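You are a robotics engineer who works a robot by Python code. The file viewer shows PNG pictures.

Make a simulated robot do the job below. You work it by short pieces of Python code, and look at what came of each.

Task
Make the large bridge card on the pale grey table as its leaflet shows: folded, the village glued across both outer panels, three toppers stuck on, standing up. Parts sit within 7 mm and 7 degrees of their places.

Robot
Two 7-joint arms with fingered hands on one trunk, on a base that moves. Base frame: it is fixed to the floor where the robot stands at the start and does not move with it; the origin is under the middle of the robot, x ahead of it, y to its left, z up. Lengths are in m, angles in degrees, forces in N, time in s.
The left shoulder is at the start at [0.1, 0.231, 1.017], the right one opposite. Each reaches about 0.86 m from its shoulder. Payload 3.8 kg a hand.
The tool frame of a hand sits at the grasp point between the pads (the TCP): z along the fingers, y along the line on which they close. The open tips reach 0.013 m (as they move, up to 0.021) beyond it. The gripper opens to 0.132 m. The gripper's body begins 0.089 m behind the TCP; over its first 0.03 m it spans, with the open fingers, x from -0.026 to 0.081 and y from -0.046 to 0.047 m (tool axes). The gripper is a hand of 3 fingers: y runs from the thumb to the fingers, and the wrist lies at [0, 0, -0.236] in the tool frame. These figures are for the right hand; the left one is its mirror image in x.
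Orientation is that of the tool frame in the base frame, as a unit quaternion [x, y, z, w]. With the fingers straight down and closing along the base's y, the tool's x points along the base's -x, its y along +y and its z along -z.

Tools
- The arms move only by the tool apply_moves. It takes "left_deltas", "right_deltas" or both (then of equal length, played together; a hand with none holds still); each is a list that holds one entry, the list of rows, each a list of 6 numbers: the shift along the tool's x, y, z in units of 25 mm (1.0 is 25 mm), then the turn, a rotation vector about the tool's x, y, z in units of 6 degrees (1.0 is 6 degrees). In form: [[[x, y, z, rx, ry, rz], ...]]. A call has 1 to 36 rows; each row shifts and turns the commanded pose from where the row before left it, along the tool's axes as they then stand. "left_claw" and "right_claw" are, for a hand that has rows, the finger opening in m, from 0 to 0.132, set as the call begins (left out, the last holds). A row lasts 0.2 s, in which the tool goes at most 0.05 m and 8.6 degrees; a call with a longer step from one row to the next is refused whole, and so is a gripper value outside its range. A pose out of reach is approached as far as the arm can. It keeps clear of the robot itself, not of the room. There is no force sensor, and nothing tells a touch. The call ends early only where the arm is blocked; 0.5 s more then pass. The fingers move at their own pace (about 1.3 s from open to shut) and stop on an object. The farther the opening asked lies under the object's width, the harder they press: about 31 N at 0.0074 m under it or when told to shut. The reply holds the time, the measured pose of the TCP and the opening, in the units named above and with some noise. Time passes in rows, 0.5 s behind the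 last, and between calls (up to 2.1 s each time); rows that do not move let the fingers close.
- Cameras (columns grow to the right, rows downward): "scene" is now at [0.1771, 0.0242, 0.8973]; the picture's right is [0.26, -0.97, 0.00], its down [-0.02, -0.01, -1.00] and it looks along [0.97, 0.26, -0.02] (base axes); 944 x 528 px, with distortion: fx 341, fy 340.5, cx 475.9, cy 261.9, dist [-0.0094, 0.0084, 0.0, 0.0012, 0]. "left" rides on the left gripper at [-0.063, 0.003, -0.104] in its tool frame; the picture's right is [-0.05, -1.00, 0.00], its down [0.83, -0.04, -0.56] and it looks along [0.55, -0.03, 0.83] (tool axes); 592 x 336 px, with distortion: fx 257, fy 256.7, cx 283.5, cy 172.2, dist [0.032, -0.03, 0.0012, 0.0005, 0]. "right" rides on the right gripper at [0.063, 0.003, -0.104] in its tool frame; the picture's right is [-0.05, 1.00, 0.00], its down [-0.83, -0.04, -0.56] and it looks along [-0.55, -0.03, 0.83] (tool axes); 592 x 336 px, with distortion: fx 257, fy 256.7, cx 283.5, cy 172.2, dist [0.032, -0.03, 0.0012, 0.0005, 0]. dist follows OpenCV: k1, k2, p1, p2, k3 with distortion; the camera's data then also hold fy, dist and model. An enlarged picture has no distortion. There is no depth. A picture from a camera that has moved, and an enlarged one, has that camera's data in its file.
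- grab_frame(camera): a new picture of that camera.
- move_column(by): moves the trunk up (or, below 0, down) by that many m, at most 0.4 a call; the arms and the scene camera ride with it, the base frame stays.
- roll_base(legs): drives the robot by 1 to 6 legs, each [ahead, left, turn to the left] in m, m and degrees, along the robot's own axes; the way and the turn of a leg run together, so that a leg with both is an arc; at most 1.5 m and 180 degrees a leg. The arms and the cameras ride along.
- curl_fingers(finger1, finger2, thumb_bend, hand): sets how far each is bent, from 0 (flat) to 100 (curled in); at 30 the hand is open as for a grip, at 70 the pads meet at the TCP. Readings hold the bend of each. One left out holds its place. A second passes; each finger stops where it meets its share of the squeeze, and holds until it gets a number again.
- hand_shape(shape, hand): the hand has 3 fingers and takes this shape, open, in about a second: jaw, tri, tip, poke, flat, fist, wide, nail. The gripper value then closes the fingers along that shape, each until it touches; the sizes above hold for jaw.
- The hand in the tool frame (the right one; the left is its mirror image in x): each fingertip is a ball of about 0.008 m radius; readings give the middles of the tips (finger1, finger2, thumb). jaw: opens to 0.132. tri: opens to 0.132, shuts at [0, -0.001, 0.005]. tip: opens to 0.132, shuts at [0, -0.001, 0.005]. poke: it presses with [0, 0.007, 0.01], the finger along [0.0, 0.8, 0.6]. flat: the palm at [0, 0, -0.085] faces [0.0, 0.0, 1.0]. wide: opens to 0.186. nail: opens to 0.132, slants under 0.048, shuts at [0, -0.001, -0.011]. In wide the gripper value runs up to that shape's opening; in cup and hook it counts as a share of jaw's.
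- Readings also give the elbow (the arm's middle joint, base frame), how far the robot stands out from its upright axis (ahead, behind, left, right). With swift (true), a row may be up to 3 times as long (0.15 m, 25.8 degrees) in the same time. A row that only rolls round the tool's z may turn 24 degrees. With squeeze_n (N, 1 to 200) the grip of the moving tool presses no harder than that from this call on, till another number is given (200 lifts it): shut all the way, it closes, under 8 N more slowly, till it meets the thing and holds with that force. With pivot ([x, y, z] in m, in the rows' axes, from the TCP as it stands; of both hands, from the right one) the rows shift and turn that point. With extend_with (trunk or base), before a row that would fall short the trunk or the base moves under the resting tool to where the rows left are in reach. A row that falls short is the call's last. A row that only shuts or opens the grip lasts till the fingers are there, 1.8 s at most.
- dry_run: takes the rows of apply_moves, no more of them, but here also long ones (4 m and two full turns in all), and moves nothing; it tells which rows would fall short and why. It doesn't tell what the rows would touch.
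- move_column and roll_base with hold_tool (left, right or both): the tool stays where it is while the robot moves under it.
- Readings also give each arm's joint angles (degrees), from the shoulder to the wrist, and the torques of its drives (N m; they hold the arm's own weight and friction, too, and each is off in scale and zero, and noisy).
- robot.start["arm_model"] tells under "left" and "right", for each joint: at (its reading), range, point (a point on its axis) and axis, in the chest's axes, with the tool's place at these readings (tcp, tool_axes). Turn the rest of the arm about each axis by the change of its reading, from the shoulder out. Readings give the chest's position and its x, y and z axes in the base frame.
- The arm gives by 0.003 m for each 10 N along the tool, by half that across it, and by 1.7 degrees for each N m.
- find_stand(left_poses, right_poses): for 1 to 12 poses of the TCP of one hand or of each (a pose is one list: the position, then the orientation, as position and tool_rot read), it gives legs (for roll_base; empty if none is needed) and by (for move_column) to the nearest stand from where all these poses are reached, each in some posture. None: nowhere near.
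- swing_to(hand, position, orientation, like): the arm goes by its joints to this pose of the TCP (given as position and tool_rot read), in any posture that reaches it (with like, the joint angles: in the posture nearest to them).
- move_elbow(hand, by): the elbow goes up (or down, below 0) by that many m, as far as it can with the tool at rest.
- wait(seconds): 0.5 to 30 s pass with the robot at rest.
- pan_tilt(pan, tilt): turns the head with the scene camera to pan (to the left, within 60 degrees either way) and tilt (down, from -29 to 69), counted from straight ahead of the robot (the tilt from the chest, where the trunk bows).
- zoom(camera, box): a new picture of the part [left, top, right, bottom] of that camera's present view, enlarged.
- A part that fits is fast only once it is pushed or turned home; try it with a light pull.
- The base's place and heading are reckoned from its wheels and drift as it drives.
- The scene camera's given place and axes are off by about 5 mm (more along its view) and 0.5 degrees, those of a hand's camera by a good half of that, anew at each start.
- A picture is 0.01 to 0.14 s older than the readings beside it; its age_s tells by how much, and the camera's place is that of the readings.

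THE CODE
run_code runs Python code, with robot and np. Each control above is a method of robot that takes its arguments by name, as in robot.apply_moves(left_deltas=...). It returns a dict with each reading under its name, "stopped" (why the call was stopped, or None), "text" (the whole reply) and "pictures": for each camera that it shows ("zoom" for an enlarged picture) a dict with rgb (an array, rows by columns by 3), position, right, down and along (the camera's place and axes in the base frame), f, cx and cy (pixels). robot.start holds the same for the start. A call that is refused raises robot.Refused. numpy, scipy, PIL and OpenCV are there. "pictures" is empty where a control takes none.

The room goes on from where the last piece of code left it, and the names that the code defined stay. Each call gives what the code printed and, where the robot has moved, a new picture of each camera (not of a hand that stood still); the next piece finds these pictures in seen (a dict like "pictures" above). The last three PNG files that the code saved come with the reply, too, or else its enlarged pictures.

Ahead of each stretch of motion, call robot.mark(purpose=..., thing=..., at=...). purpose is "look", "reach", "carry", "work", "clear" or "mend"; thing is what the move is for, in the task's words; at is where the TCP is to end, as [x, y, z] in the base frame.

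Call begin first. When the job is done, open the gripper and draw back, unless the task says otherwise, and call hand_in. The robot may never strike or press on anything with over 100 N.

Request:
begin()

```text
The code runs in /workdir/runs/start0.
time: 0.0
left_position: [0.3693, 0.2381, 1.0733]
left_tool_rot: [-0.001, 1.0, 0.001, 0.0]
left_opening: 0.1319
left_shape: jaw
left_bend: [30.0, 30.0, 30.0]
left_fingertips: [[-0.0115, 0.0742, 0.0052], [0.011, 0.0742, 0.0056], [0.0004, -0.0746, 0.0037]]
left_joint angles: [153.4, 87.1, -71.0, 111.8, -48.5, 115.2, -20.8]
left_joint torques: [8.58, -2.55, 3.64, -2.72, -0.02, -0.02, 0.09]
left_elbow: [0.2543, 0.4737, 1.1658]
right_position: [0.2861, -0.1043, 1.1163]
right_tool_rot: [0.0, 1.0, -0.001, 0.0]
right_opening: 0.1317
right_shape: jaw
right_bend: [30.0, 30.0, 30.0]
right_fingertips: [[0.0116, 0.074, 0.0049], [-0.0115, 0.075, 0.0048], [-0.0005, -0.0751, 0.0033]]
right_joint angles: [153.8, 60.9, -51.5, 110.0, 141.8, -115.2, 13.8]
right_joint torques: [8.22, 1.13, 2.83, -3.51, 0.13, 0.04, -0.01]
right_elbow: [0.3276, -0.3587, 1.2045]
trunk travel left (down, up): [-0.3, 0.182]
robot x, y, heading: [-0.0017, 0.0019, -0.3]
stands out: [0.457, 0.289, 0.542, 0.432]
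chest position: [0.0552, 0.0001, 1.0023]
chest axes: [[0.8433, 0.0, -0.5375], [0.0, 1.0, 0.0], [0.5375, 0.0, 0.8433]]
head pan, tilt: [14.9, 1.2]
at 0 s; pictures: scene, right, left
```

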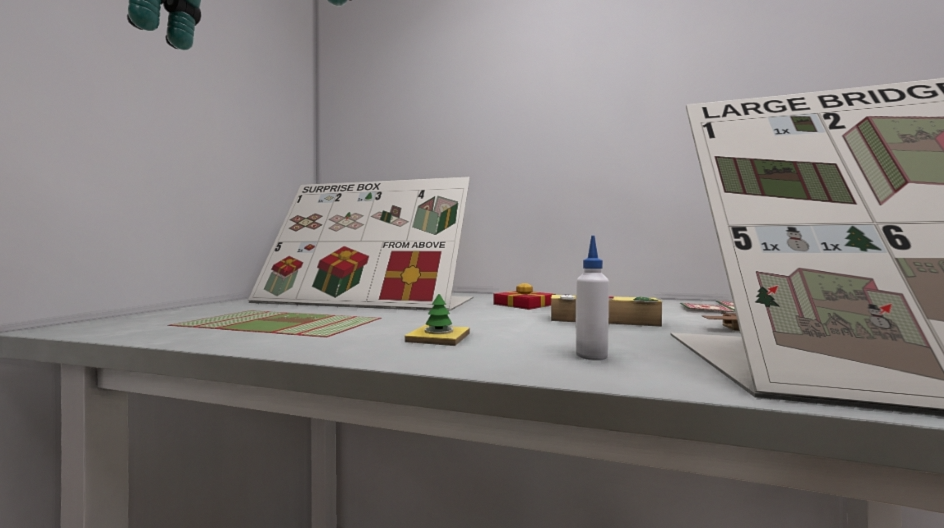

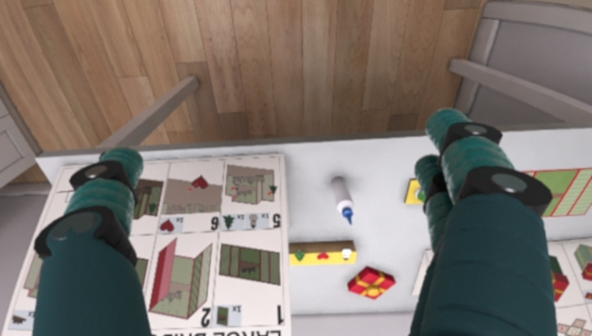

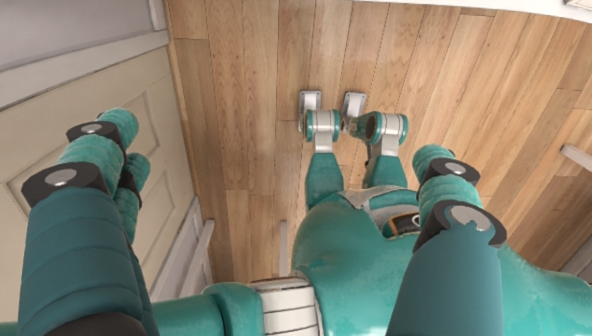

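```python
print(robot.start.keys())
for k,v in robot.start.items():
    if k not in('pictures','text'): print(k,v)
for c,p in robot.start['pictures'].items():
    print(c,{k:v for k,v in p.items() if k!='rgb'})
r=robot.zoom(camera='scene',box=[660,60,944,420])
```

```text
dict_keys(['stopped', 'text', 'time', 'left_position', 'left_tool_rot', 'left_opening', 'left_shape', 'left_bend', 'left_fingertips', 'left_joint angles', 'left_joint torques', 'left_elbow', 'right_position', 'right_tool_rot', 'right_opening', 'right_shape', 'right_bend', 'right_fingertips', 'right_joint angles', 'right_joint torques', 'right_elbow', 'trunk travel left (down, up)', 'robot x, y, heading', 'stands out', 'chest position', 'chest axes', 'head pan, tilt', 'pictures', 'arm_model'])
stopped None
time 0.0
left_position [0.3693, 0.2381, 1.0733]
left_tool_rot [-0.001, 1.0, 0.001, 0.0]
left_opening 0.1319
left_shape jaw
left_bend [30.0, 30.0, 30.0]
left_fingertips [[-0.0115, 0.0742, 0.0052], [0.011, 0.0742, 0.0056], [0.0004, -0.0746, 0.0037]]
left_joint angles [153.4, 87.1, -71.0, 111.8, -48.5, 115.2, -20.8]
left_joint torques [8.58, -2.55, 3.64, -2.72, -0.02, -0.02, 0.09]
left_elbow [0.2543, 0.4737, 1.1658]
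right_position [0.2861, -0.1043, 1.1163]
right_tool_rot [0.0, 1.0, -0.001, 0.0]
right_opening 0.1317
right_shape jaw
right_bend [30.0, 30.0, 30.0]
right_fingertips [[0.0116, 0.074, 0.0049], [-0.0115, 0.075, 0.0048], [-0.0005, -0.0751, 0.0033]]
right_joint angles [153.8, 60.9, -51.5, 110.0, 141.8, -115.2, 13.8]
right_joint torques [8.22, 1.13, 2.83, -3.51, 0.13, 0.04, -0.01]
right_elbow [0.3276, -0.3587, 1.2045]
trunk travel left (down, up) [-0.3, 0.182]
robot x, y, heading [-0.0017, 0.0019, -0.3]
stands out [0.457, 0.289, 0.542, 0.432]
chest position [0.0552, 0.0001, 1.0023]
chest axes [[0.8433, 0.0, -0.5375], [0.0, 1.0, 0.0], [0.5375, 0.0, 0.8433]]
head pan, tilt [14.9, 1.2]
arm_model {'left': {'at': [153.35, 87.11, -71.02, 111.8, -48.49, 115.16, -20.78], 'range': [[-66.0, 170.0], [-23.0, 147.0], [-147.0, 147.0], [2.0, 144.0], [-164.0, 164.0], [-115.0, 115.0], [-172.0, 172.0]], 'point': [[0.02, 0.1739, 0.0], [0.0292, 0.2315, 0.0369], [0.044, 0.3095, 0.0921], [0.082, 0.4741, 0.2446], [0.0915, 0.4093, 0.3198], [0.1001, 0.2382, 0.4276], [0.1297, 0.2382, 0.3812]], 'axis': [[0.0, -0.9553, -0.2955], [-0.8938, -0.1325, 0.4285], [-0.154, -0.8066, -0.5708], [0.9822, -0.0621, -0.1773], [-0.0427, 0.8454, -0.5324], [0.788, 0.3561, 0.5023], [-0.5378, 0.0008, 0.8431]], 'slides': [False, False, False, False, False, False, False], 'tcp': [0.2272, 0.238, 0.2283], 'tool_axes': [[-0.8431, -0.0013, -0.5378], [-0.0007, 1.0, -0.0014], [0.5378, -0.0008, -0.8431]]}, 'right': {'at': [153.76, 60.9, -51.46, 110.01, 141.83, -115.17, 13.76], 'range': [[-66.0, 170.0], [-23.0, 147.0], [-147.0, 147.0], [2.0, 144.0], [-164.0, 164.0], [-115.0, 115.0], [-172.0, 172.0]], 'point': [[0.02, -0.1739, 0.0], [0.029, -0.2315, 0.037], [0.0599, -0.2768, 0.1166], [0.1226, -0.3599, 0.319], [0.0892, -0.2815, 0.3708],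 [0.0063, -0.1036, 0.4201], [0.0358, -0.1036, 0.3737]], 'axis': [[0.0, -0.9553, 0.2955], [0.8969, -0.1307, -0.4224], [0.3196, -0.4685, 0.8236], [-0.8919, -0.4422, 0.0946], [-0.4099, 0.879, 0.2436], [0.8192, 0.2373, 0.5222], [0.5374, 0.0006, -0.8433]], 'slides': [False, False, False, False, False, False, False], 'tcp': [0.1333, -0.1035, 0.2208], 'tool_axes': [[-0.8433, 0.0005, -0.5374], [0.0002, 1.0, 0.0007], [0.5374, 0.0006, -0.8433]]}}
scene {'position': array([0.1771, 0.0242, 0.8973]), 'right': array([ 0.2571, -0.9664,  0.    ]), 'down': array([-0.0208, -0.0055, -0.9998]), 'along': array([ 0.9662,  0.257 , -0.0215]), 'f': 341.0, 'cx': 475.9, 'cy': 261.9, 'fy': 340.5, 'dist': array([-0.0094,  0.0084,  0.    ,  0.0012,  0.    ]), 'model': 'radial', 'age_s': 0.108}
right {'position': array([ 0.224 , -0.0988,  1.223 ]), 'right': array([0.0532, 0.9986, 0.0012]), 'down': array([ 0.8306, -0.0449,  0.555 ]), 'along': array([ 0.5542, -0.0285, -0.8319]), 'f': 257.0, 'cx': 283.5, 'cy': 172.2, 'fy': 256.7, 'dist': array([ 0.032 , -0.03  ,  0.0012,  0.0005,  0.    ]), 'model': 'radial', 'age_s': 0.117}
left {'position': array([0.4325, 0.2422, 1.177 ]), 'right': array([ 5.450e-02, -9.985e-01,  9.000e-04]), 'down': array([-0.831 , -0.0448,  0.5544]), 'along': array([-0.5535, -0.031 , -0.8323]), 'f': 257.0, 'cx': 283.5, 'cy': 172.2, 'fy': 256.7, 'dist': array([ 0.032 , -0.03  ,  0.0012,  0.0005,  0.    ]), 'model': 'radial', 'age_s': 0.115}
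at 0 s; pictures: 002_zoom.png
```

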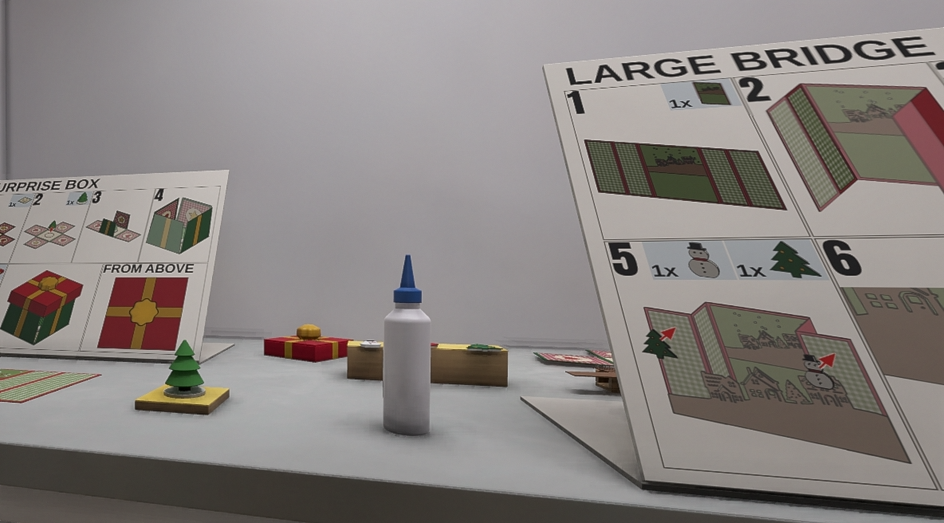

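```python
robot.mark(purpose='look',thing='large bridge card leaflet',at=[0.286,-0.104,1.116])
r=robot.pan_tilt(pan=-32,tilt=2)
print(r['text'])
```

```text
time: 1.6
left_position: [0.3693, 0.2381, 1.0733]
left_tool_rot: [-0.001, 1.0, 0.001, 0.0]
left_opening: 0.1319
left_shape: jaw
left_bend: [30.0, 30.0, 30.0]
left_fingertips: [[-0.0115, 0.0742, 0.0052], [0.011, 0.0742, 0.0056], [0.0004, -0.0746, 0.0037]]
left_joint angles: [153.4, 87.1, -71.0, 111.8, -48.5, 115.2, -20.8]
left_joint torques: [8.77, -2.74, 3.85, -2.82, -0.03, -0.01, 0.08]
left_elbow: [0.2543, 0.4737, 1.1658]
right_position: [0.2862, -0.1043, 1.1163]
right_tool_rot: [0.0, 1.0, -0.001, 0.0]
right_opening: 0.1317
right_shape: jaw
right_bend: [30.0, 30.0, 30.0]
right_fingertips: [[0.0116, 0.074, 0.0049], [-0.0115, 0.075, 0.0048], [-0.0005, -0.0751, 0.0033]]
right_joint angles: [153.8, 60.9, -51.5, 110.0, 141.8, -115.2, 13.8]
right_joint torques: [7.99, 1.35, 2.74, -3.47, 0.14, 0.02, -0.02]
right_elbow: [0.3276, -0.3587, 1.2045]
trunk travel left (down, up): [-0.3, 0.182]
robot x, y, heading: [-0.0017, 0.0019, -0.3]
stands out: [0.457, 0.289, 0.542, 0.432]
chest position: [0.0552, 0.0001, 1.0023]
chest axes: [[0.8432, 0.0, -0.5375], [0.0, 1.0, 0.0], [0.5375, 0.0, 0.8432]]
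head pan, tilt: [-32.0, 2.1]
at 2 s; pictures: scene
```

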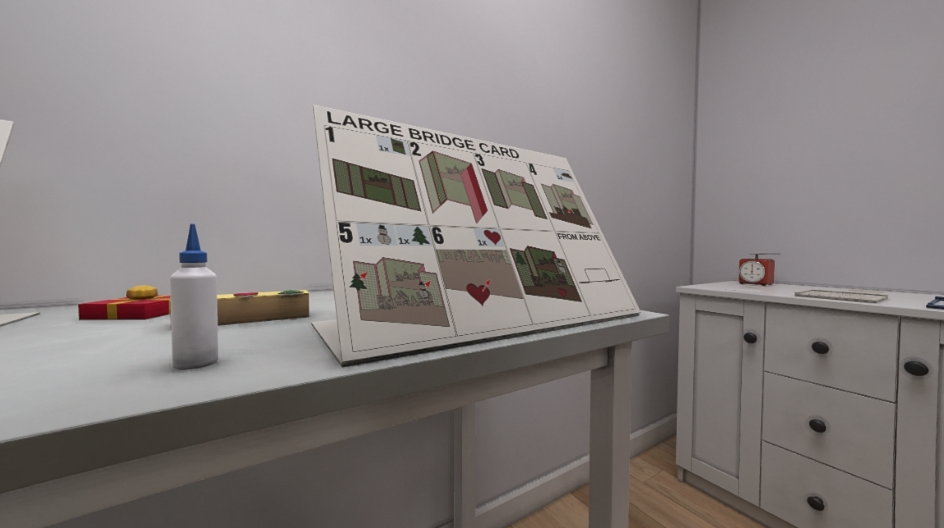

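```python
from PIL import Image
import cv2
def save(p,name,scale=1):
    im=Image.fromarray(p['rgb'] if isinstance(p,dict) else p)
    if scale!=1: im=im.resize((int(im.width*scale),int(im.height*scale)),Image.LANCZOS)
    im.save(name)
Z={}
def zm(cam,box,name=None):
    r=robot.zoom(camera=cam,box=box)
    p=r['pictures']['zoom']
    if name:
        Z[name]=p; save(p,name+'.png')
    return p
p=zm('scene',[310,100,650,370],'all')
print({k:v for k,v in p.items() if k!='rgb'},p['rgb'].shape)
zm('scene',[320,120,500,230],'z12')
zm('scene',[470,145,610,235],'z34')
```

```text
{'position': array([ 0.1662, -0.05  ,  0.896 ]), 'right': array([-0.5301, -0.8479,  0.    ]), 'down': array([-0.0305,  0.0191, -0.9994]), 'along': array([ 0.8474, -0.5298, -0.0359]), 'f': 657.3, 'cx': 464.6, 'cy': 313.6, 'age_s': 0.127} (523, 944, 3)
at 2 s; pictures: all.png, z12.png, z34.png
```

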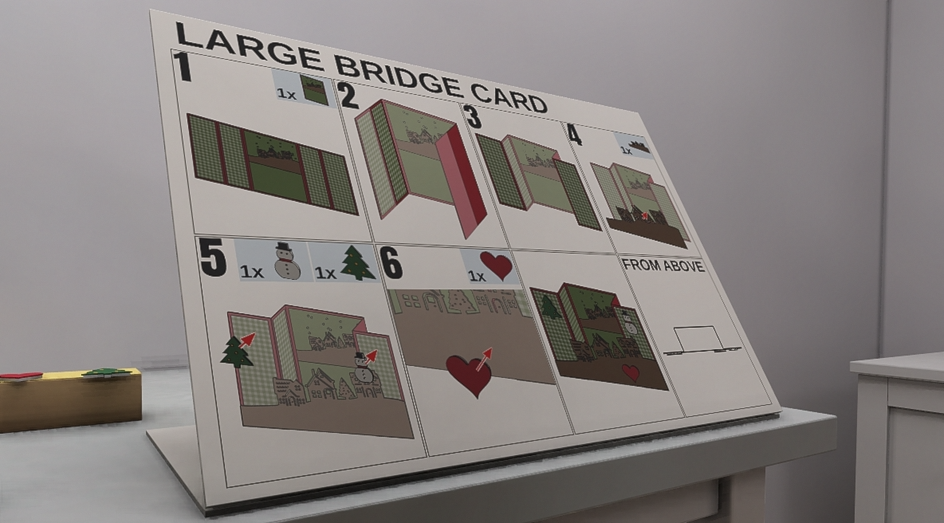

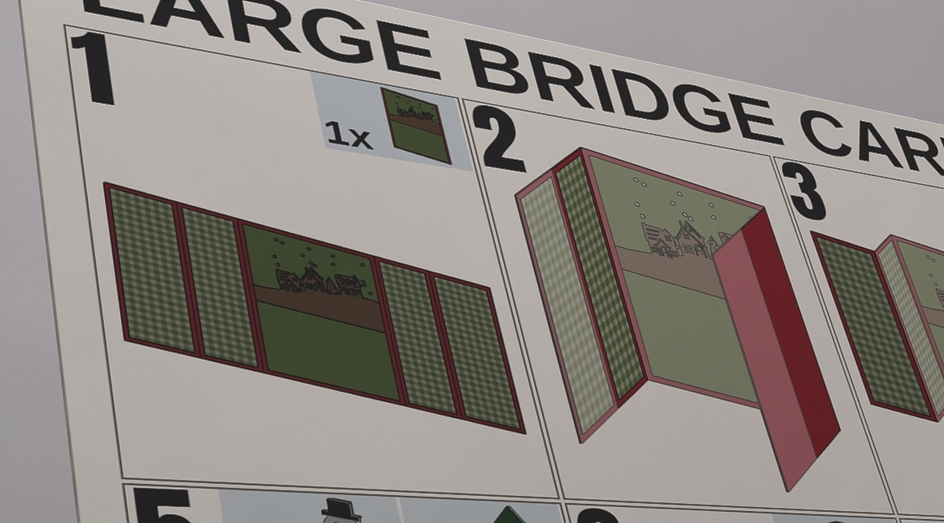

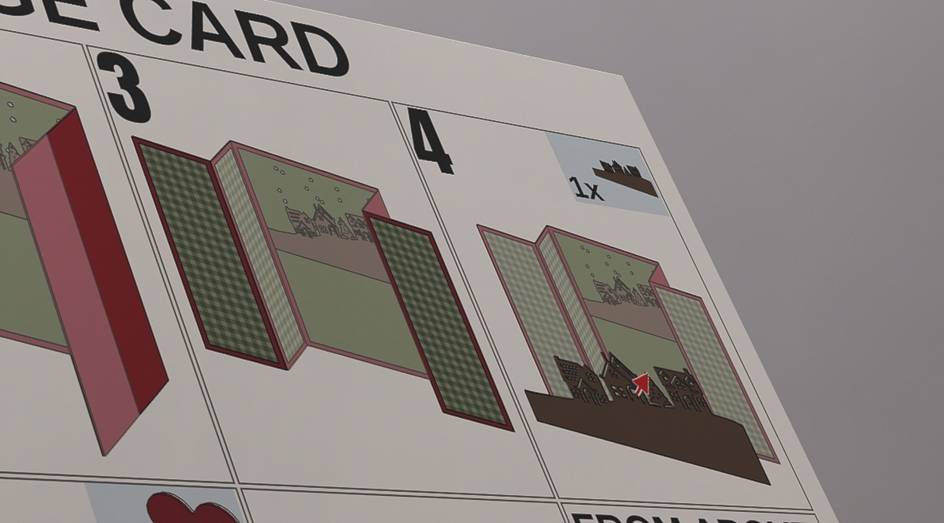

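```python
zm('scene',[330,215,510,345],'z56')
zm('scene',[490,222,640,322],'z78')
zm('scene',[500,235,590,310],'z7')
```

```text
at 2 s; pictures: z56.png, z78.png, z7.png
```

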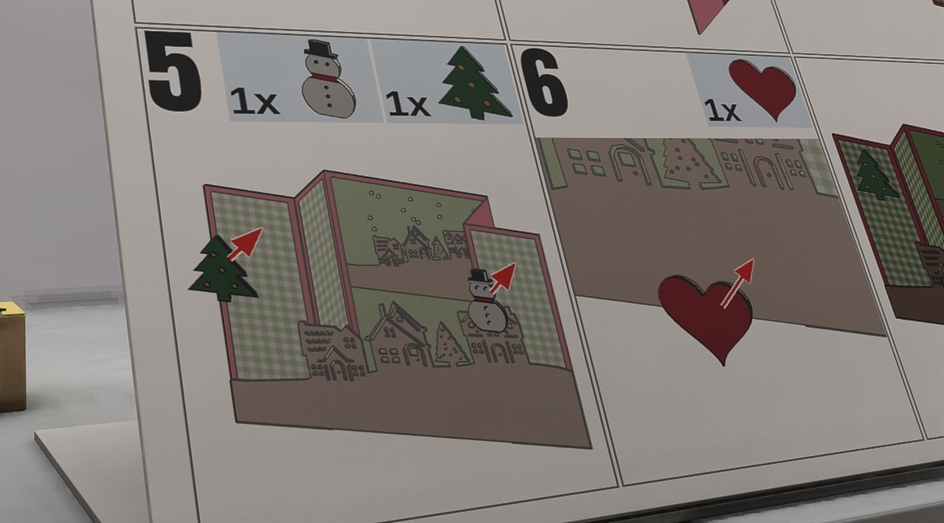

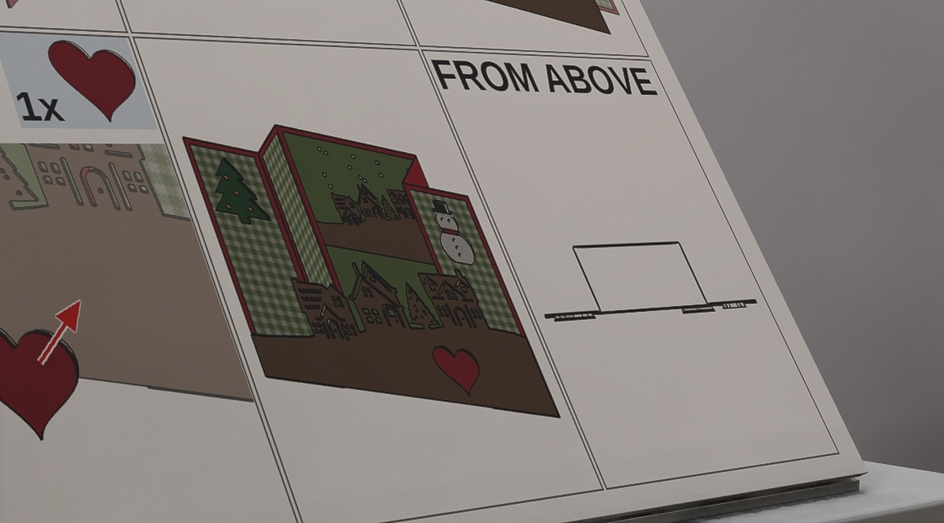

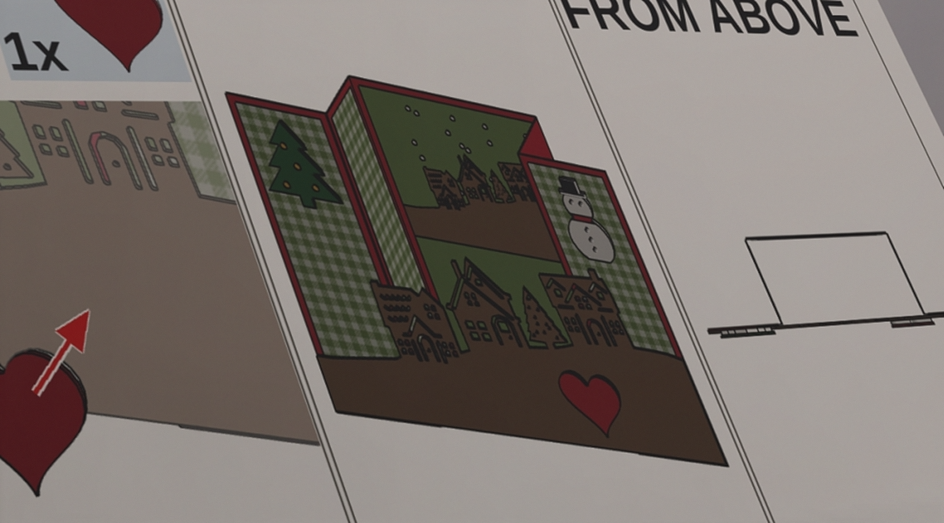

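```python
r=robot.grab_frame(camera='right')
p=r['pictures']['right']; R0=p
Image.fromarray(p['rgb'][::-1,::-1]).resize((1184,672),Image.LANCZOS).save('r0.png')
p=zm('right',[270,150,470,320],'rz1')
p=zm('right',[0,140,300,336],'rz2')
```

```text
at 2 s; pictures: r0.png, rz1.png, rz2.png
```

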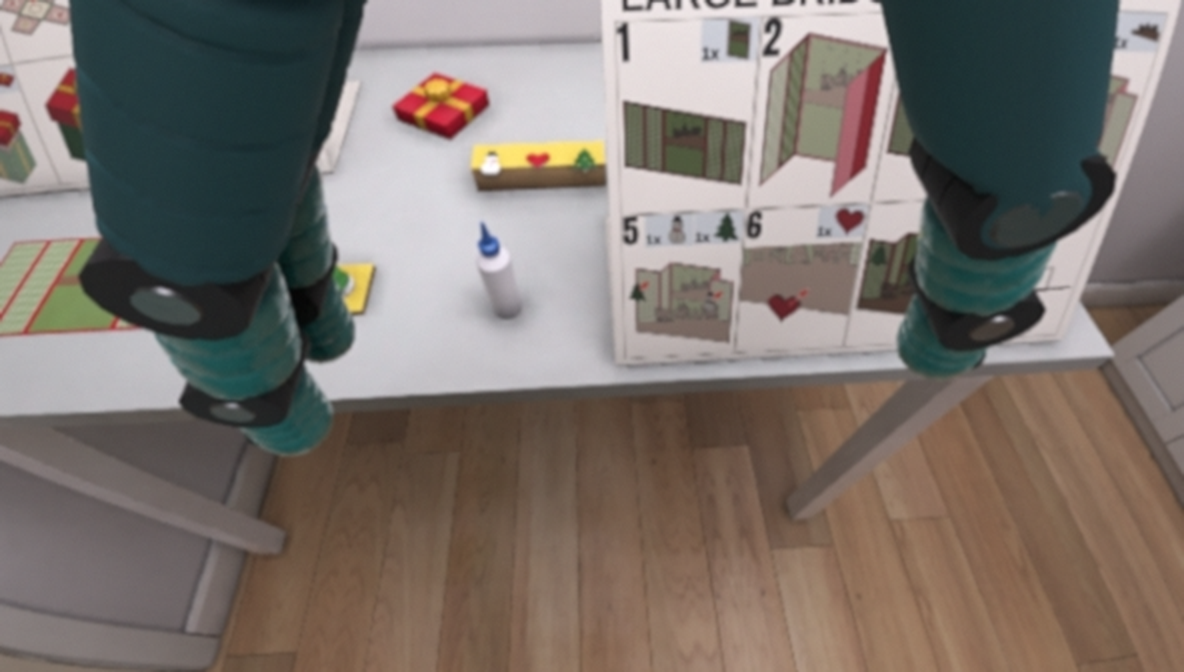

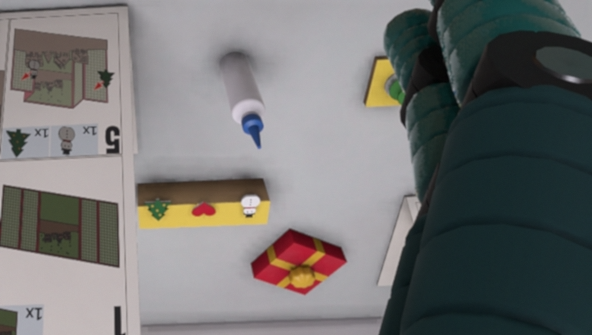

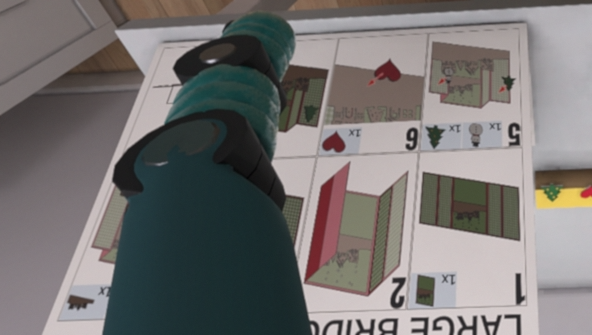

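```python
S0=seen['scene']
robot.mark(purpose='look',thing='parts on the pale grey table',at=[0.286,-0.104,1.29])
r=robot.move_column(by=0.18)
print(r['text'])
r=robot.pan_tilt(pan=12,tilt=25)
print(r['text'])
```

```text
time: 4.3
left_position: [0.3722, 0.2379, 1.2504]
left_tool_rot: [0.0, 1.0, -0.001, -0.003]
left_opening: 0.1319
left_shape: jaw
left_bend: [30.0, 30.0, 30.0]
left_fingertips: [[-0.0115, 0.0742, 0.0052], [0.011, 0.0742, 0.0056], [0.0004, -0.0746, 0.0037]]
left_joint angles: [114.8, 74.8, -61.9, 99.7, -58.3, 115.2, -29.8]
left_joint torques: [12.37, 1.58, 4.9, -1.51, 0.09, 0.1, 0.11]
left_elbow: [0.2191, 0.4518, 1.3468]
right_position: [0.2886, -0.1031, 1.2954]
right_tool_rot: [0.0, 1.0, 0.001, -0.004]
right_opening: 0.1317
right_shape: jaw
right_bend: [30.0, 30.0, 30.0]
right_fingertips: [[0.0116, 0.074, 0.0049], [-0.0115, 0.075, 0.0048], [-0.0005, -0.0751, 0.0033]]
right_joint angles: [123.7, 56.5, -53.5, 101.6, 132.4, -115.3, -1.0]
right_joint torques: [9.78, 3.33, 3.6, -3.01, 0.05, -0.05, -0.02]
right_elbow: [0.2621, -0.3619, 1.386]
trunk travel left (down, up): [-0.48, 0.002]
robot x, y, heading: [-0.0015, 0.0019, -0.3]
stands out: [0.46, 0.28, 0.522, 0.434]
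chest position: [-0.0134, 0.0005, 1.182]
chest axes: [[0.9908, 0.0, -0.1355], [0.0, 1.0, -0.0001], [0.1355, 0.0001, 0.9908]]
head pan, tilt: [-32.0, 2.1]
time: 5.8
left_position: [0.3704, 0.2381, 1.2519]
left_tool_rot: [0.0, 1.0, 0.001, 0.0]
left_opening: 0.1319
left_shape: jaw
left_bend: [30.0, 30.0, 30.0]
left_fingertips: [[-0.0115, 0.0742, 0.0052], [0.011, 0.0742, 0.0056], [0.0004, -0.0746, 0.0037]]
left_joint angles: [114.9, 74.8, -61.8, 99.5, -58.3, 115.3, -29.9]
left_joint torques: [12.19, 1.09, 4.56, -2.06, -0.01, 0.01, 0.11]
left_elbow: [0.2168, 0.4527, 1.3461]
right_position: [0.2871, -0.1028, 1.2958]
right_tool_rot: [0.0, 1.0, 0.001, -0.001]
right_opening: 0.1317
right_shape: jaw
right_bend: [30.0, 30.0, 30.0]
right_fingertips: [[0.0116, 0.074, 0.0049], [-0.0115, 0.075, 0.0048], [-0.0005, -0.0751, 0.0033]]
right_joint angles: [123.9, 56.6, -53.4, 101.9, 132.4, -115.3, -0.8]
right_joint torques: [9.68, 3.38, 3.54, -3.15, 0.15, 0.0, 0.01]
right_elbow: [0.262, -0.3625, 1.3872]
trunk travel left (down, up): [-0.48, 0.002]
robot x, y, heading: [-0.0017, 0.0019, -0.3]
stands out: [0.457, 0.28, 0.522, 0.434]
chest position: [-0.0148, -0.0, 1.1812]
chest axes: [[0.9911, 0.0, -0.1331], [0.0, 1.0, 0.0], [0.1331, 0.0, 0.9911]]
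head pan, tilt: [12.1, 24.9]
at 6 s; pictures: scene, right, left
```

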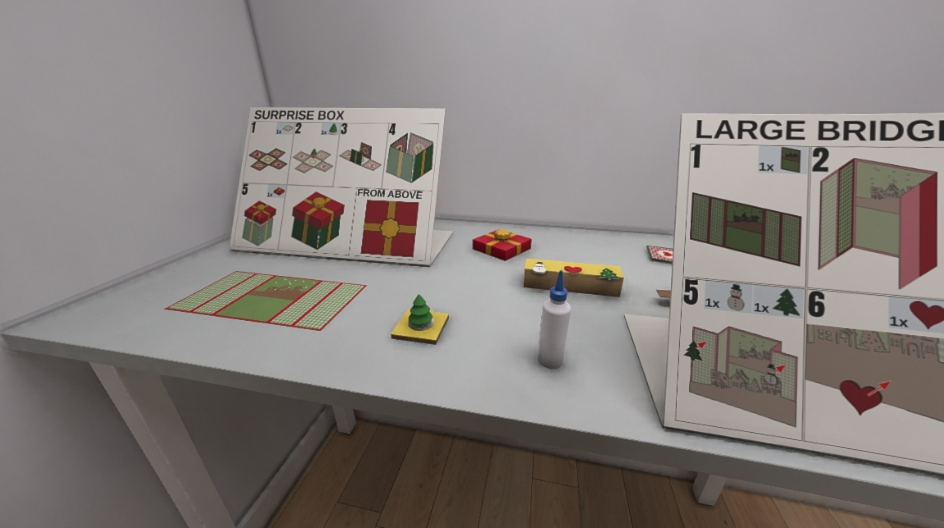

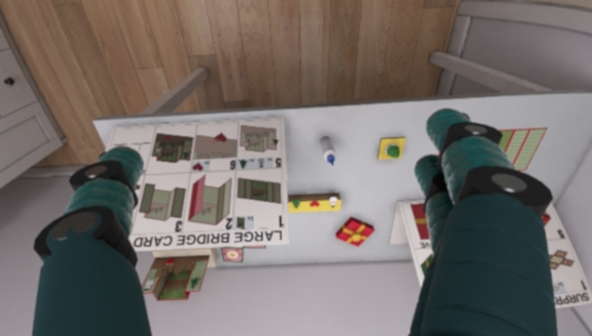

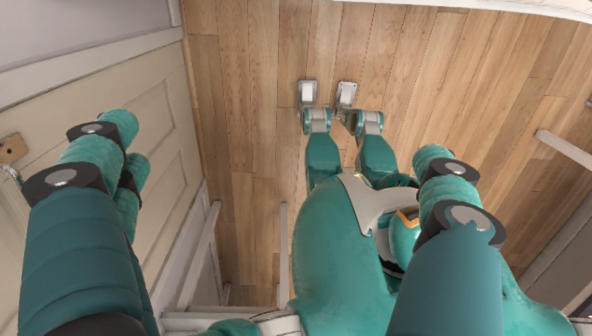

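```python
S1=seen['scene'];R1=seen['right']
for p in (S1,R1): print({k:v for k,v in p.items() if k!='rgb'})
zm('scene',[150,250,390,345],'card1')
zm('scene',[500,230,690,380],'mid1')
p=zm('right',[120,220,260,320]); Z['model1']=p; save(p['rgb'][::-1,::-1],'model1.png',1.5)
```

```text
{'position': array([0.2014, 0.02  , 1.0718]), 'right': array([ 0.2094, -0.9778,  0.    ]), 'down': array([-0.4119, -0.0882, -0.9069]), 'along': array([ 0.8868,  0.19  , -0.4213]), 'f': 341.0, 'cx': 475.9, 'cy': 261.9, 'fy': 340.5, 'dist': array([-0.0094,  0.0084,  0.    ,  0.0012,  0.    ]), 'model': 'radial', 'age_s': 0.127}
{'position': array([ 0.2244, -0.0994,  1.4017]), 'right': array([0.0531, 0.9986, 0.0011]), 'down': array([ 0.8301, -0.0448,  0.5559]), 'along': array([ 0.5551, -0.0285, -0.8313]), 'f': 257.0, 'cx': 283.5, 'cy': 172.2, 'fy': 256.7, 'dist': array([ 0.032 , -0.03  ,  0.0012,  0.0005,  0.    ]), 'model': 'radial', 'age_s': 0.136}
at 6 s; pictures: card1.png, mid1.png, model1.png
```

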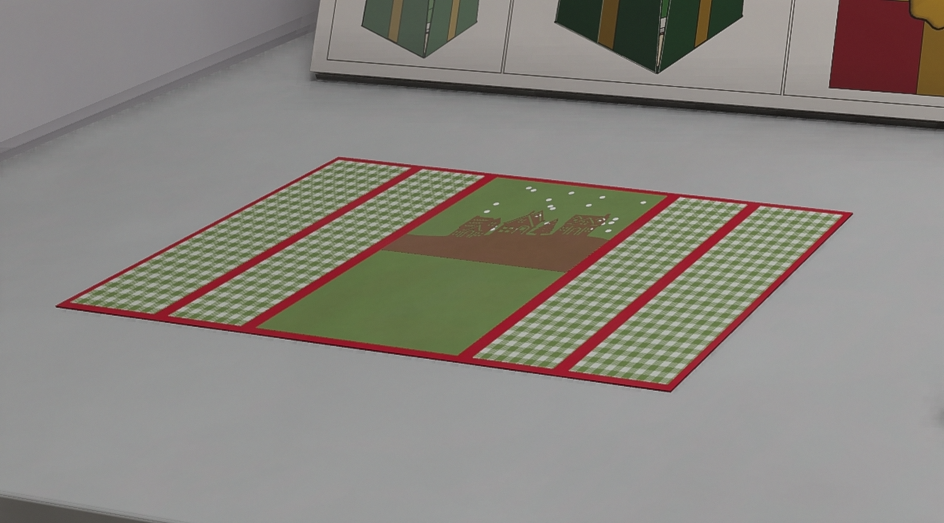

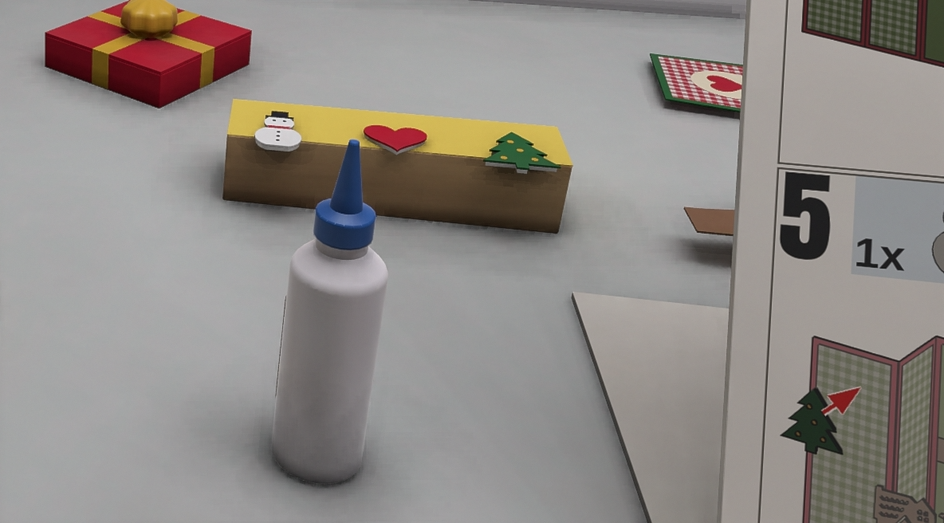

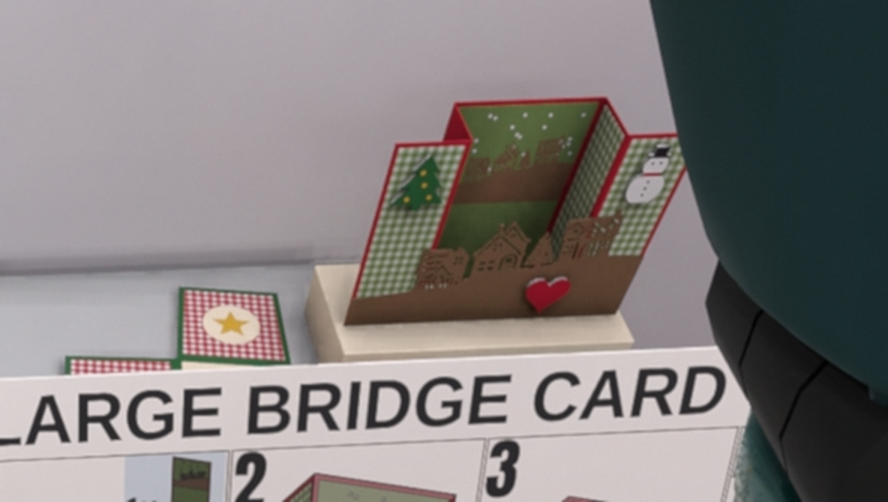

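```python
def ray(p,u,v):
    fx=p['f'];fy=p.get('fy',fx)
    x=(u-p['cx'])/fx;y=(v-p['cy'])/fy
    if 'dist' in p:
        K=np.array([[fx,0,p['cx']],[0,fy,p['cy']],[0,0,1.]])
        x,y=cv2.undistortPoints(np.array([[[u,v]]],float),K,np.array(p['dist'],float))[0,0]
    d=np.array(p['along'])+x*np.array(p['right'])+y*np.array(p['down'])
    return np.array(p['position'],float),d/np.linalg.norm(d)
def onz(p,u,v,z):
    o,d=ray(p,u,v);return o+d*(z-o[2])/d[2]
def onplane(p,u,v,q,n):
    o,d=ray(p,u,v);n=np.array(n,float);return o+d*((np.array(q)-o)@n)/(d@n)
def tri(*obs):
    A=np.zeros((3,3));b=np.zeros(3);rs=[]
    for p,u,v in obs:
        o,d=ray(p,u,v);M=np.eye(3)-np.outer(d,d);A+=M;b+=M@o;rs.append((o,M))
    x=np.linalg.solve(A,b)
    return x,[round(float(np.linalg.norm(M@(x-o))),4) for o,M in rs]
def proj(p,X):
    X=np.atleast_2d(np.array(X,float))-p['position']
    c=np.stack([X@p['right'],X@p['down'],X@p['along']],1)
    K=np.array([[p['f'],0,p['cx']],[0,p.get('fy',p['f']),p['cy']],[0,0,1.]])
    uv,_=cv2.projectPoints(c,np.zeros(3),np.zeros(3),K,np.array(p.get('dist',np.zeros(5)),float))
    return uv[:,0]
np.set_printoptions(precision=4,suppress=True,linewidth=150)
SS=robot.start['pictures']['scene'];RS=robot.start['pictures']['right']
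C=Z['card1']
print('card near-right',tri((SS,329,336.5),(C,671,391)))
print('card near-left',tri((SS,167,325),(C,56,306)))
print('card far-right',tri((SS,381,318),(C,853,213)))
M=Z['mid1']
print('glue tip',tri((SS,593,236),(M,354,140),(R1,333,166)))
print('block top nl',tri((SS,552,299),(M,227,134)))
print('block bot nl',tri((SS,552,320),(M,223,199)))
print('block top nr',tri((SS,662,303),(M,572,166)))
print('block bot nr',tri((SS,662,326),(M,558,233)))
print('leaflet top left',tri((SS,686,104),(S1,682,114),(R1,289,244)))
print('leaflet bot left',tri((SS,756,394),(S1,666,427),(R1,286,119)))
```

```text
card near-right (array([0.52  , 0.2972, 0.8   ]), [0.0011, 0.0011])
card near-left (array([0.5174, 0.5543, 0.8004]), [0.0004, 0.0004])
card far-right (array([0.6479, 0.3013, 0.7988]), [0.0005, 0.0005])
glue tip (array([ 0.5382, -0.002 ,  0.9139]), [0.0022, 0.0029, 0.0026])
block top nl (array([0.7015, 0.046 , 0.8304]), [0.0008, 0.0008])
block bot nl (array([0.6943, 0.0455, 0.7999]), [0.0007, 0.0007])
block top nr (array([ 0.7026, -0.1047,  0.8296]), [0.0001, 0.0001])
block bot nr (array([ 0.6972, -0.1035,  0.7983]), [0.0004, 0.0004])
leaflet top left (array([ 0.6151, -0.1068,  1.0655]), [0.003, 0.0032, 0.0025])
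leaflet bot left (array([ 0.4662, -0.1079,  0.7947]), [0.0017, 0.0049, 0.0046])
at 6 s; pictures: none, as the robot has not moved
```

```python
TZ=0.80
for n,(u,v) in dict(nl=(56,306),nr=(671,391),fr=(853,213),fl=(338,157),n1=(161,318),n2=(250,329),n3=(464,360),n4=(562,375),f1=(416,167),f2=(491,175),f3=(673,195),f4=(754,204)).items():
    print(n,onz(C,u,v,0.8005))
def ortho(p,origin,ex,ey,w,h,res=0.0004):
    # picture whose columns go along ex and rows along ey from origin
    nx,ny=int(w/res),int(h/res)
    gx,gy=np.meshgrid(np.arange(nx)*res,np.arange(ny)*res)
    P=np.array(origin)+gx[...,None]*np.array(ex)+gy[...,None]*np.array(ey)
    X=P-p['position']
    c=np.stack([X@p['right'],X@p['down'],X@p['along']],-1)
    x=c[...,0]/c[...,2];y=c[...,1]/c[...,2]
    if 'dist' in p:
        k1,k2,p1,p2,k3=p['dist'];r2=x*x+y*y;rad=1+k1*r2+k2*r2*r2+k3*r2**3
        x,y=x*rad+2*p1*x*y+p2*(r2+2*x*x),y*rad+p1*(r2+2*y*y)+2*p2*x*y
    u=x*p['f']+p['cx'];v=y*p.get('fy',p['f'])+p['cy']
    return cv2.remap(p['rgb'],u.astype(np.float32),v.astype(np.float32),cv2.INTER_CUBIC)
def topview(p,x0,x1,y0,y1,z,res=0.0004,grid=0.02):
    im=ortho(p,[x1,y1,z],[0,-1,0],[-1,0,0],y1-y0,x1-x0,res).copy()
    if grid:
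        for x in np.arange(np.ceil(x0/grid)*grid,x1,grid):
            r=int(round((x1-x)/res));cv2.line(im,(0,r),(10,r),(0,0,255),1);cv2.putText(im,'%.2f'%x,(12,r+4),0,0.35,(0,0,255),1)
        for y in np.arange(np.ceil(y0/grid)*grid,y1,grid):
            c=int(round((y1-y)/res));cv2.line(im,(c,0),(c,10),(0,0,255),1);cv2.putText(im,'%.2f'%y,(c-14,22),0,0.35,(0,0,255),1)
    return im
save(topview(C,0.48,0.68,0.26,0.6,0.8005),'t1.png')
save(topview(S1,0.35,1.15,-0.3,0.9,0.80,res=0.0012,grid=0.1),'t2.png')
save(topview(R1,0.35,1.15,-0.75,0.45,0.80,res=0.0012,grid=0.1),'t3.png')
```

```text
nl [0.5176 0.5536 0.8005]
nr [0.5189 0.2977 0.8005]
fr [0.6453 0.299  0.8005]
fl [0.6445 0.5551 0.8005]
n1 [0.5192 0.5078 0.8005]
n2 [0.52   0.4695 0.8005]
n3 [0.5197 0.3793 0.8005]
n4 [0.5191 0.3398 0.8005]
f1 [0.6433 0.5124 0.8005]
f2 [0.6436 0.4736 0.8005]
f3 [0.6437 0.3829 0.8005]
f4 [0.6437 0.3442 0.8005]
at 6 s; pictures: t1.png, t2.png, t3.png
```

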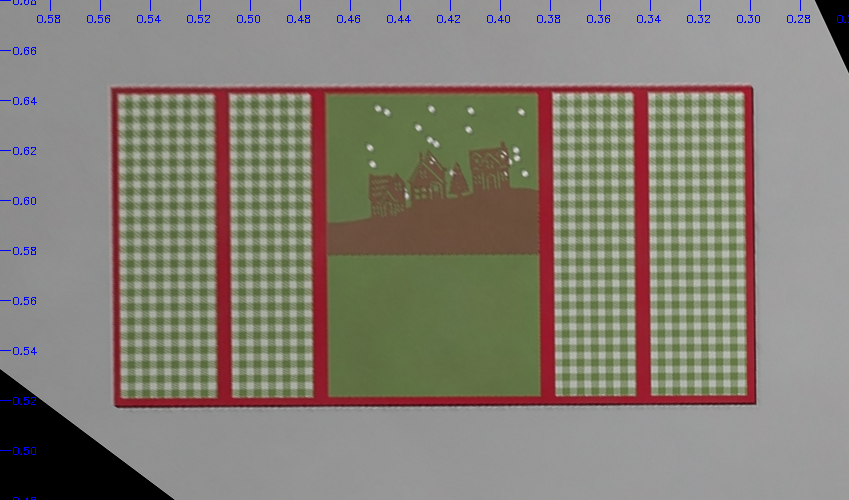

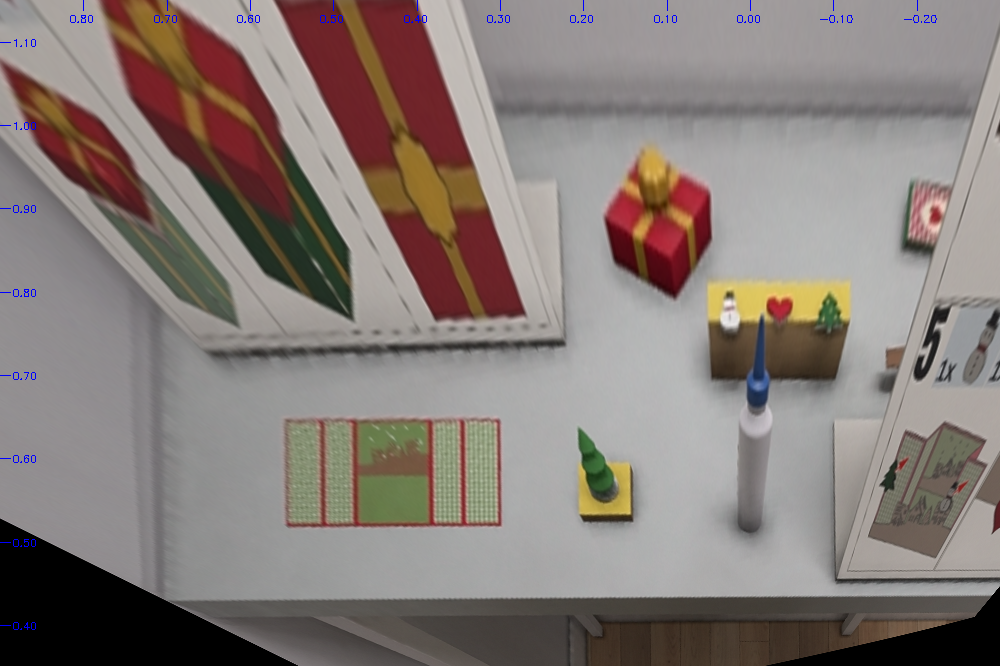

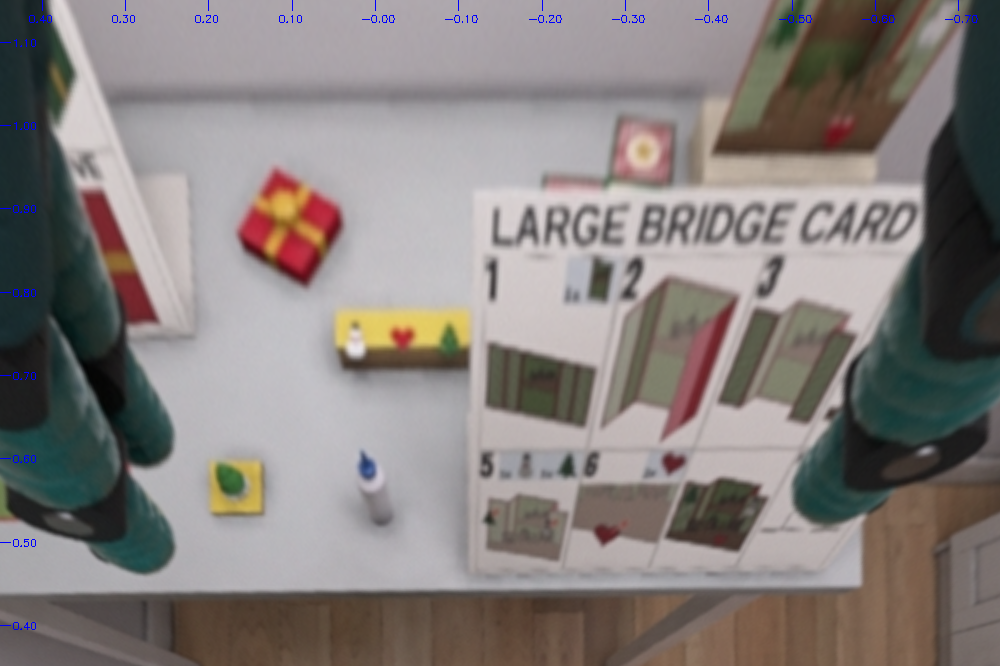

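```python
def rect(p,quad,w,h,s=5,m=10):
    dst=np.float32([[m*s,m*s],[(m+w)*s,m*s],[(m+w)*s,(m+h)*s],[m*s,(m+h)*s]])
    H=cv2.getPerspectiveTransform(np.float32(quad),dst)
    im=cv2.warpPerspective(p['rgb'],H,(int((w+2*m)*s),int((h+2*m)*s)),flags=cv2.INTER_CUBIC)
    im=np.clip(im.astype(float)*1.6,0,255).astype(np.uint8)
    for x in range(0,int(w)+1,10):
        cv2.line(im,((m+x)*s,0),((m+x)*s,14),(0,0,255),1);cv2.putText(im,str(x),((m+x)*s-10,26),0,0.4,(0,0,255),1)
    for y in range(0,int(h)+1,10):
        r=int((m+h-y)*s);cv2.line(im,(0,r),(14,r),(0,0,255),1);cv2.putText(im,str(y),(16,r+4),0,0.4,(0,0,255),1)
    return im
save(rect(Z['z7'],[(226,93),(607,171),(728,466),(337,413)],178,127),'f7.png')
p=Z['model1']; q={'rgb':p['rgb'][::-1,::-1].copy()}
save(rect(q,[(395/1.5,144/1.5),(700/1.5,133/1.5),(617/1.5,314/1.5),(345/1.5,324/1.5)],178,127),'fm.png')
zm('scene',[270,290,370,345],'cardedge')
```

```text
at 6 s; pictures: f7.png, fm.png, cardedge.png
```

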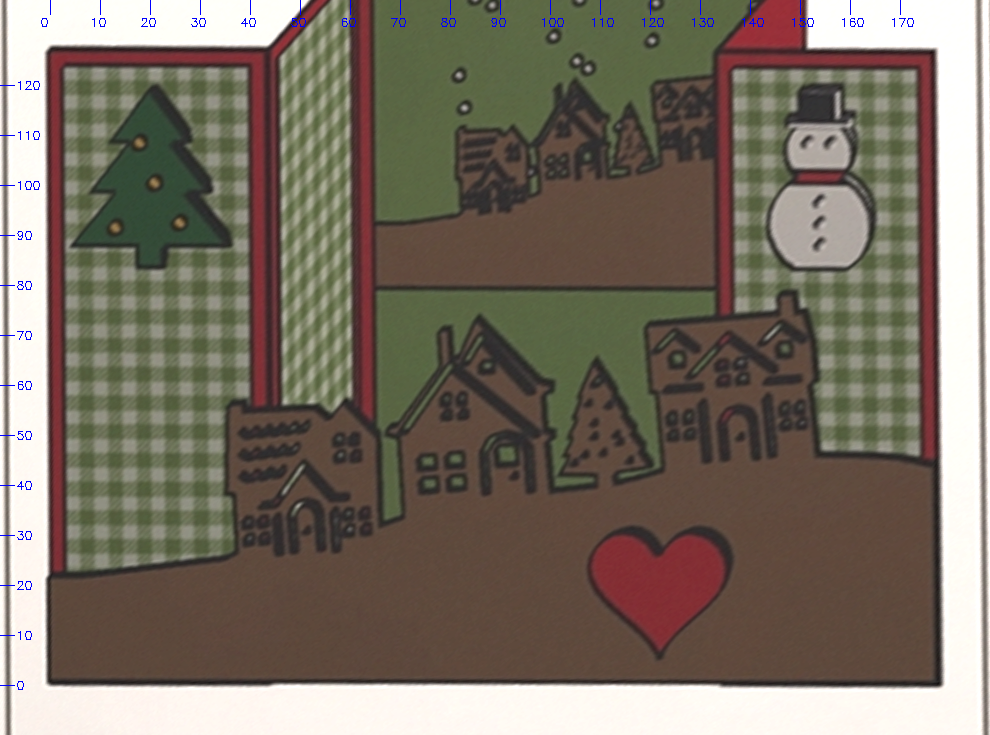

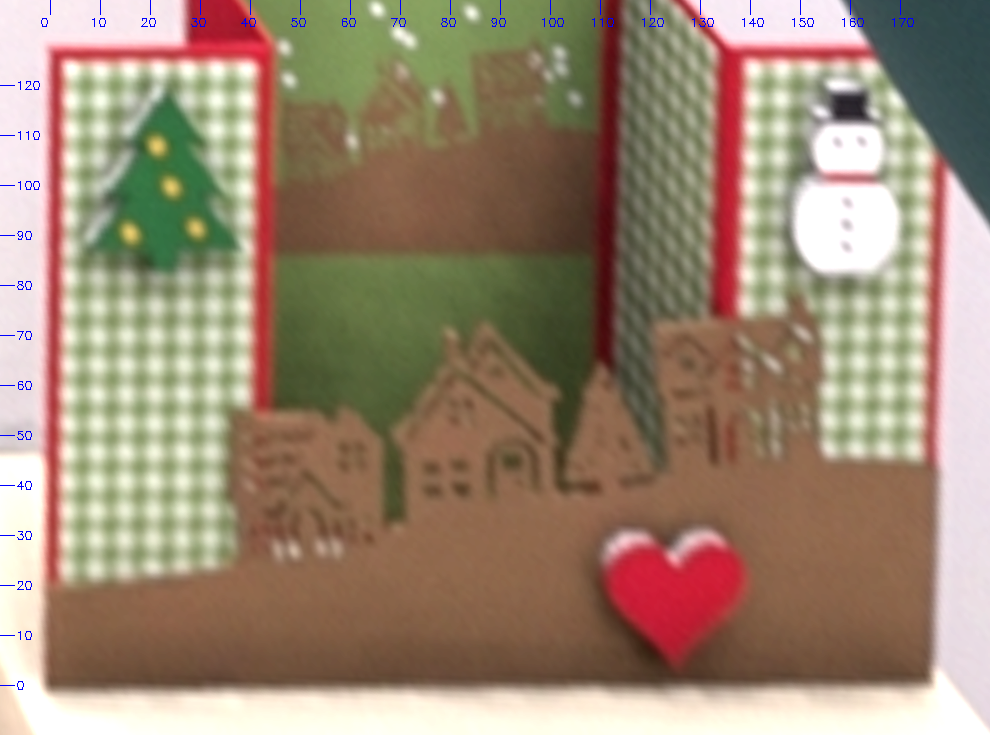

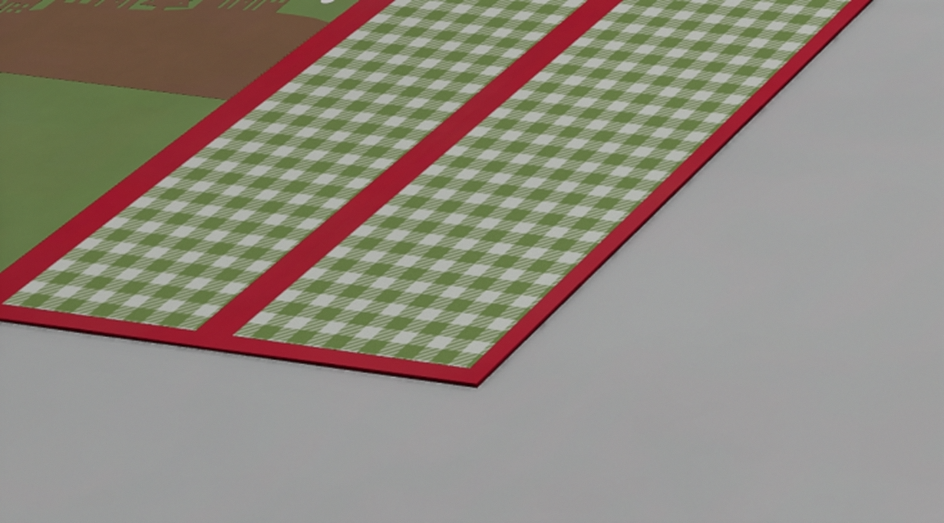

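```python
L1=seen['left'];LS=robot.start['pictures']['left']
for uv in [(170,45),(185,120),(203,180),(182,30)]:
    print(onz(LS,*uv,0),onz(L1,*uv,0))
save(L1,'l1.png',2)
save(topview(L1,-1.0,0.6,-0.8,1.0,0.0,res=0.002,grid=0.2),'t1.png')
save(topview(R1,-0.2,1.2,-1.2,1.0,0.0,res=0.002,grid=0.2),'t2.png')
print('corner',tri((SS,317,100),(S1,256,50)))
print('table fl corner',onz(S1,0,331,0.8),onz(S1,230,238,0.8))
```

```text
[0.2538 0.6992 0.    ] [0.2262 0.7706 0.    ]
[-0.0729  0.6897  0.    ] [-0.1507  0.7611  0.    ]
[-0.4268  0.6456  0.    ] [-0.5592  0.7117 -0.    ]
[0.3113 0.6411 0.    ] [0.2923 0.7033 0.    ]
corner (array([0.6219, 0.3905, 1.1328]), [0.003, 0.003])
table fl corner [0.4331 0.7069 0.8   ] [0.7825 0.7083 0.8   ]
at 6 s; pictures: l1.png, t1.png, t2.png
```

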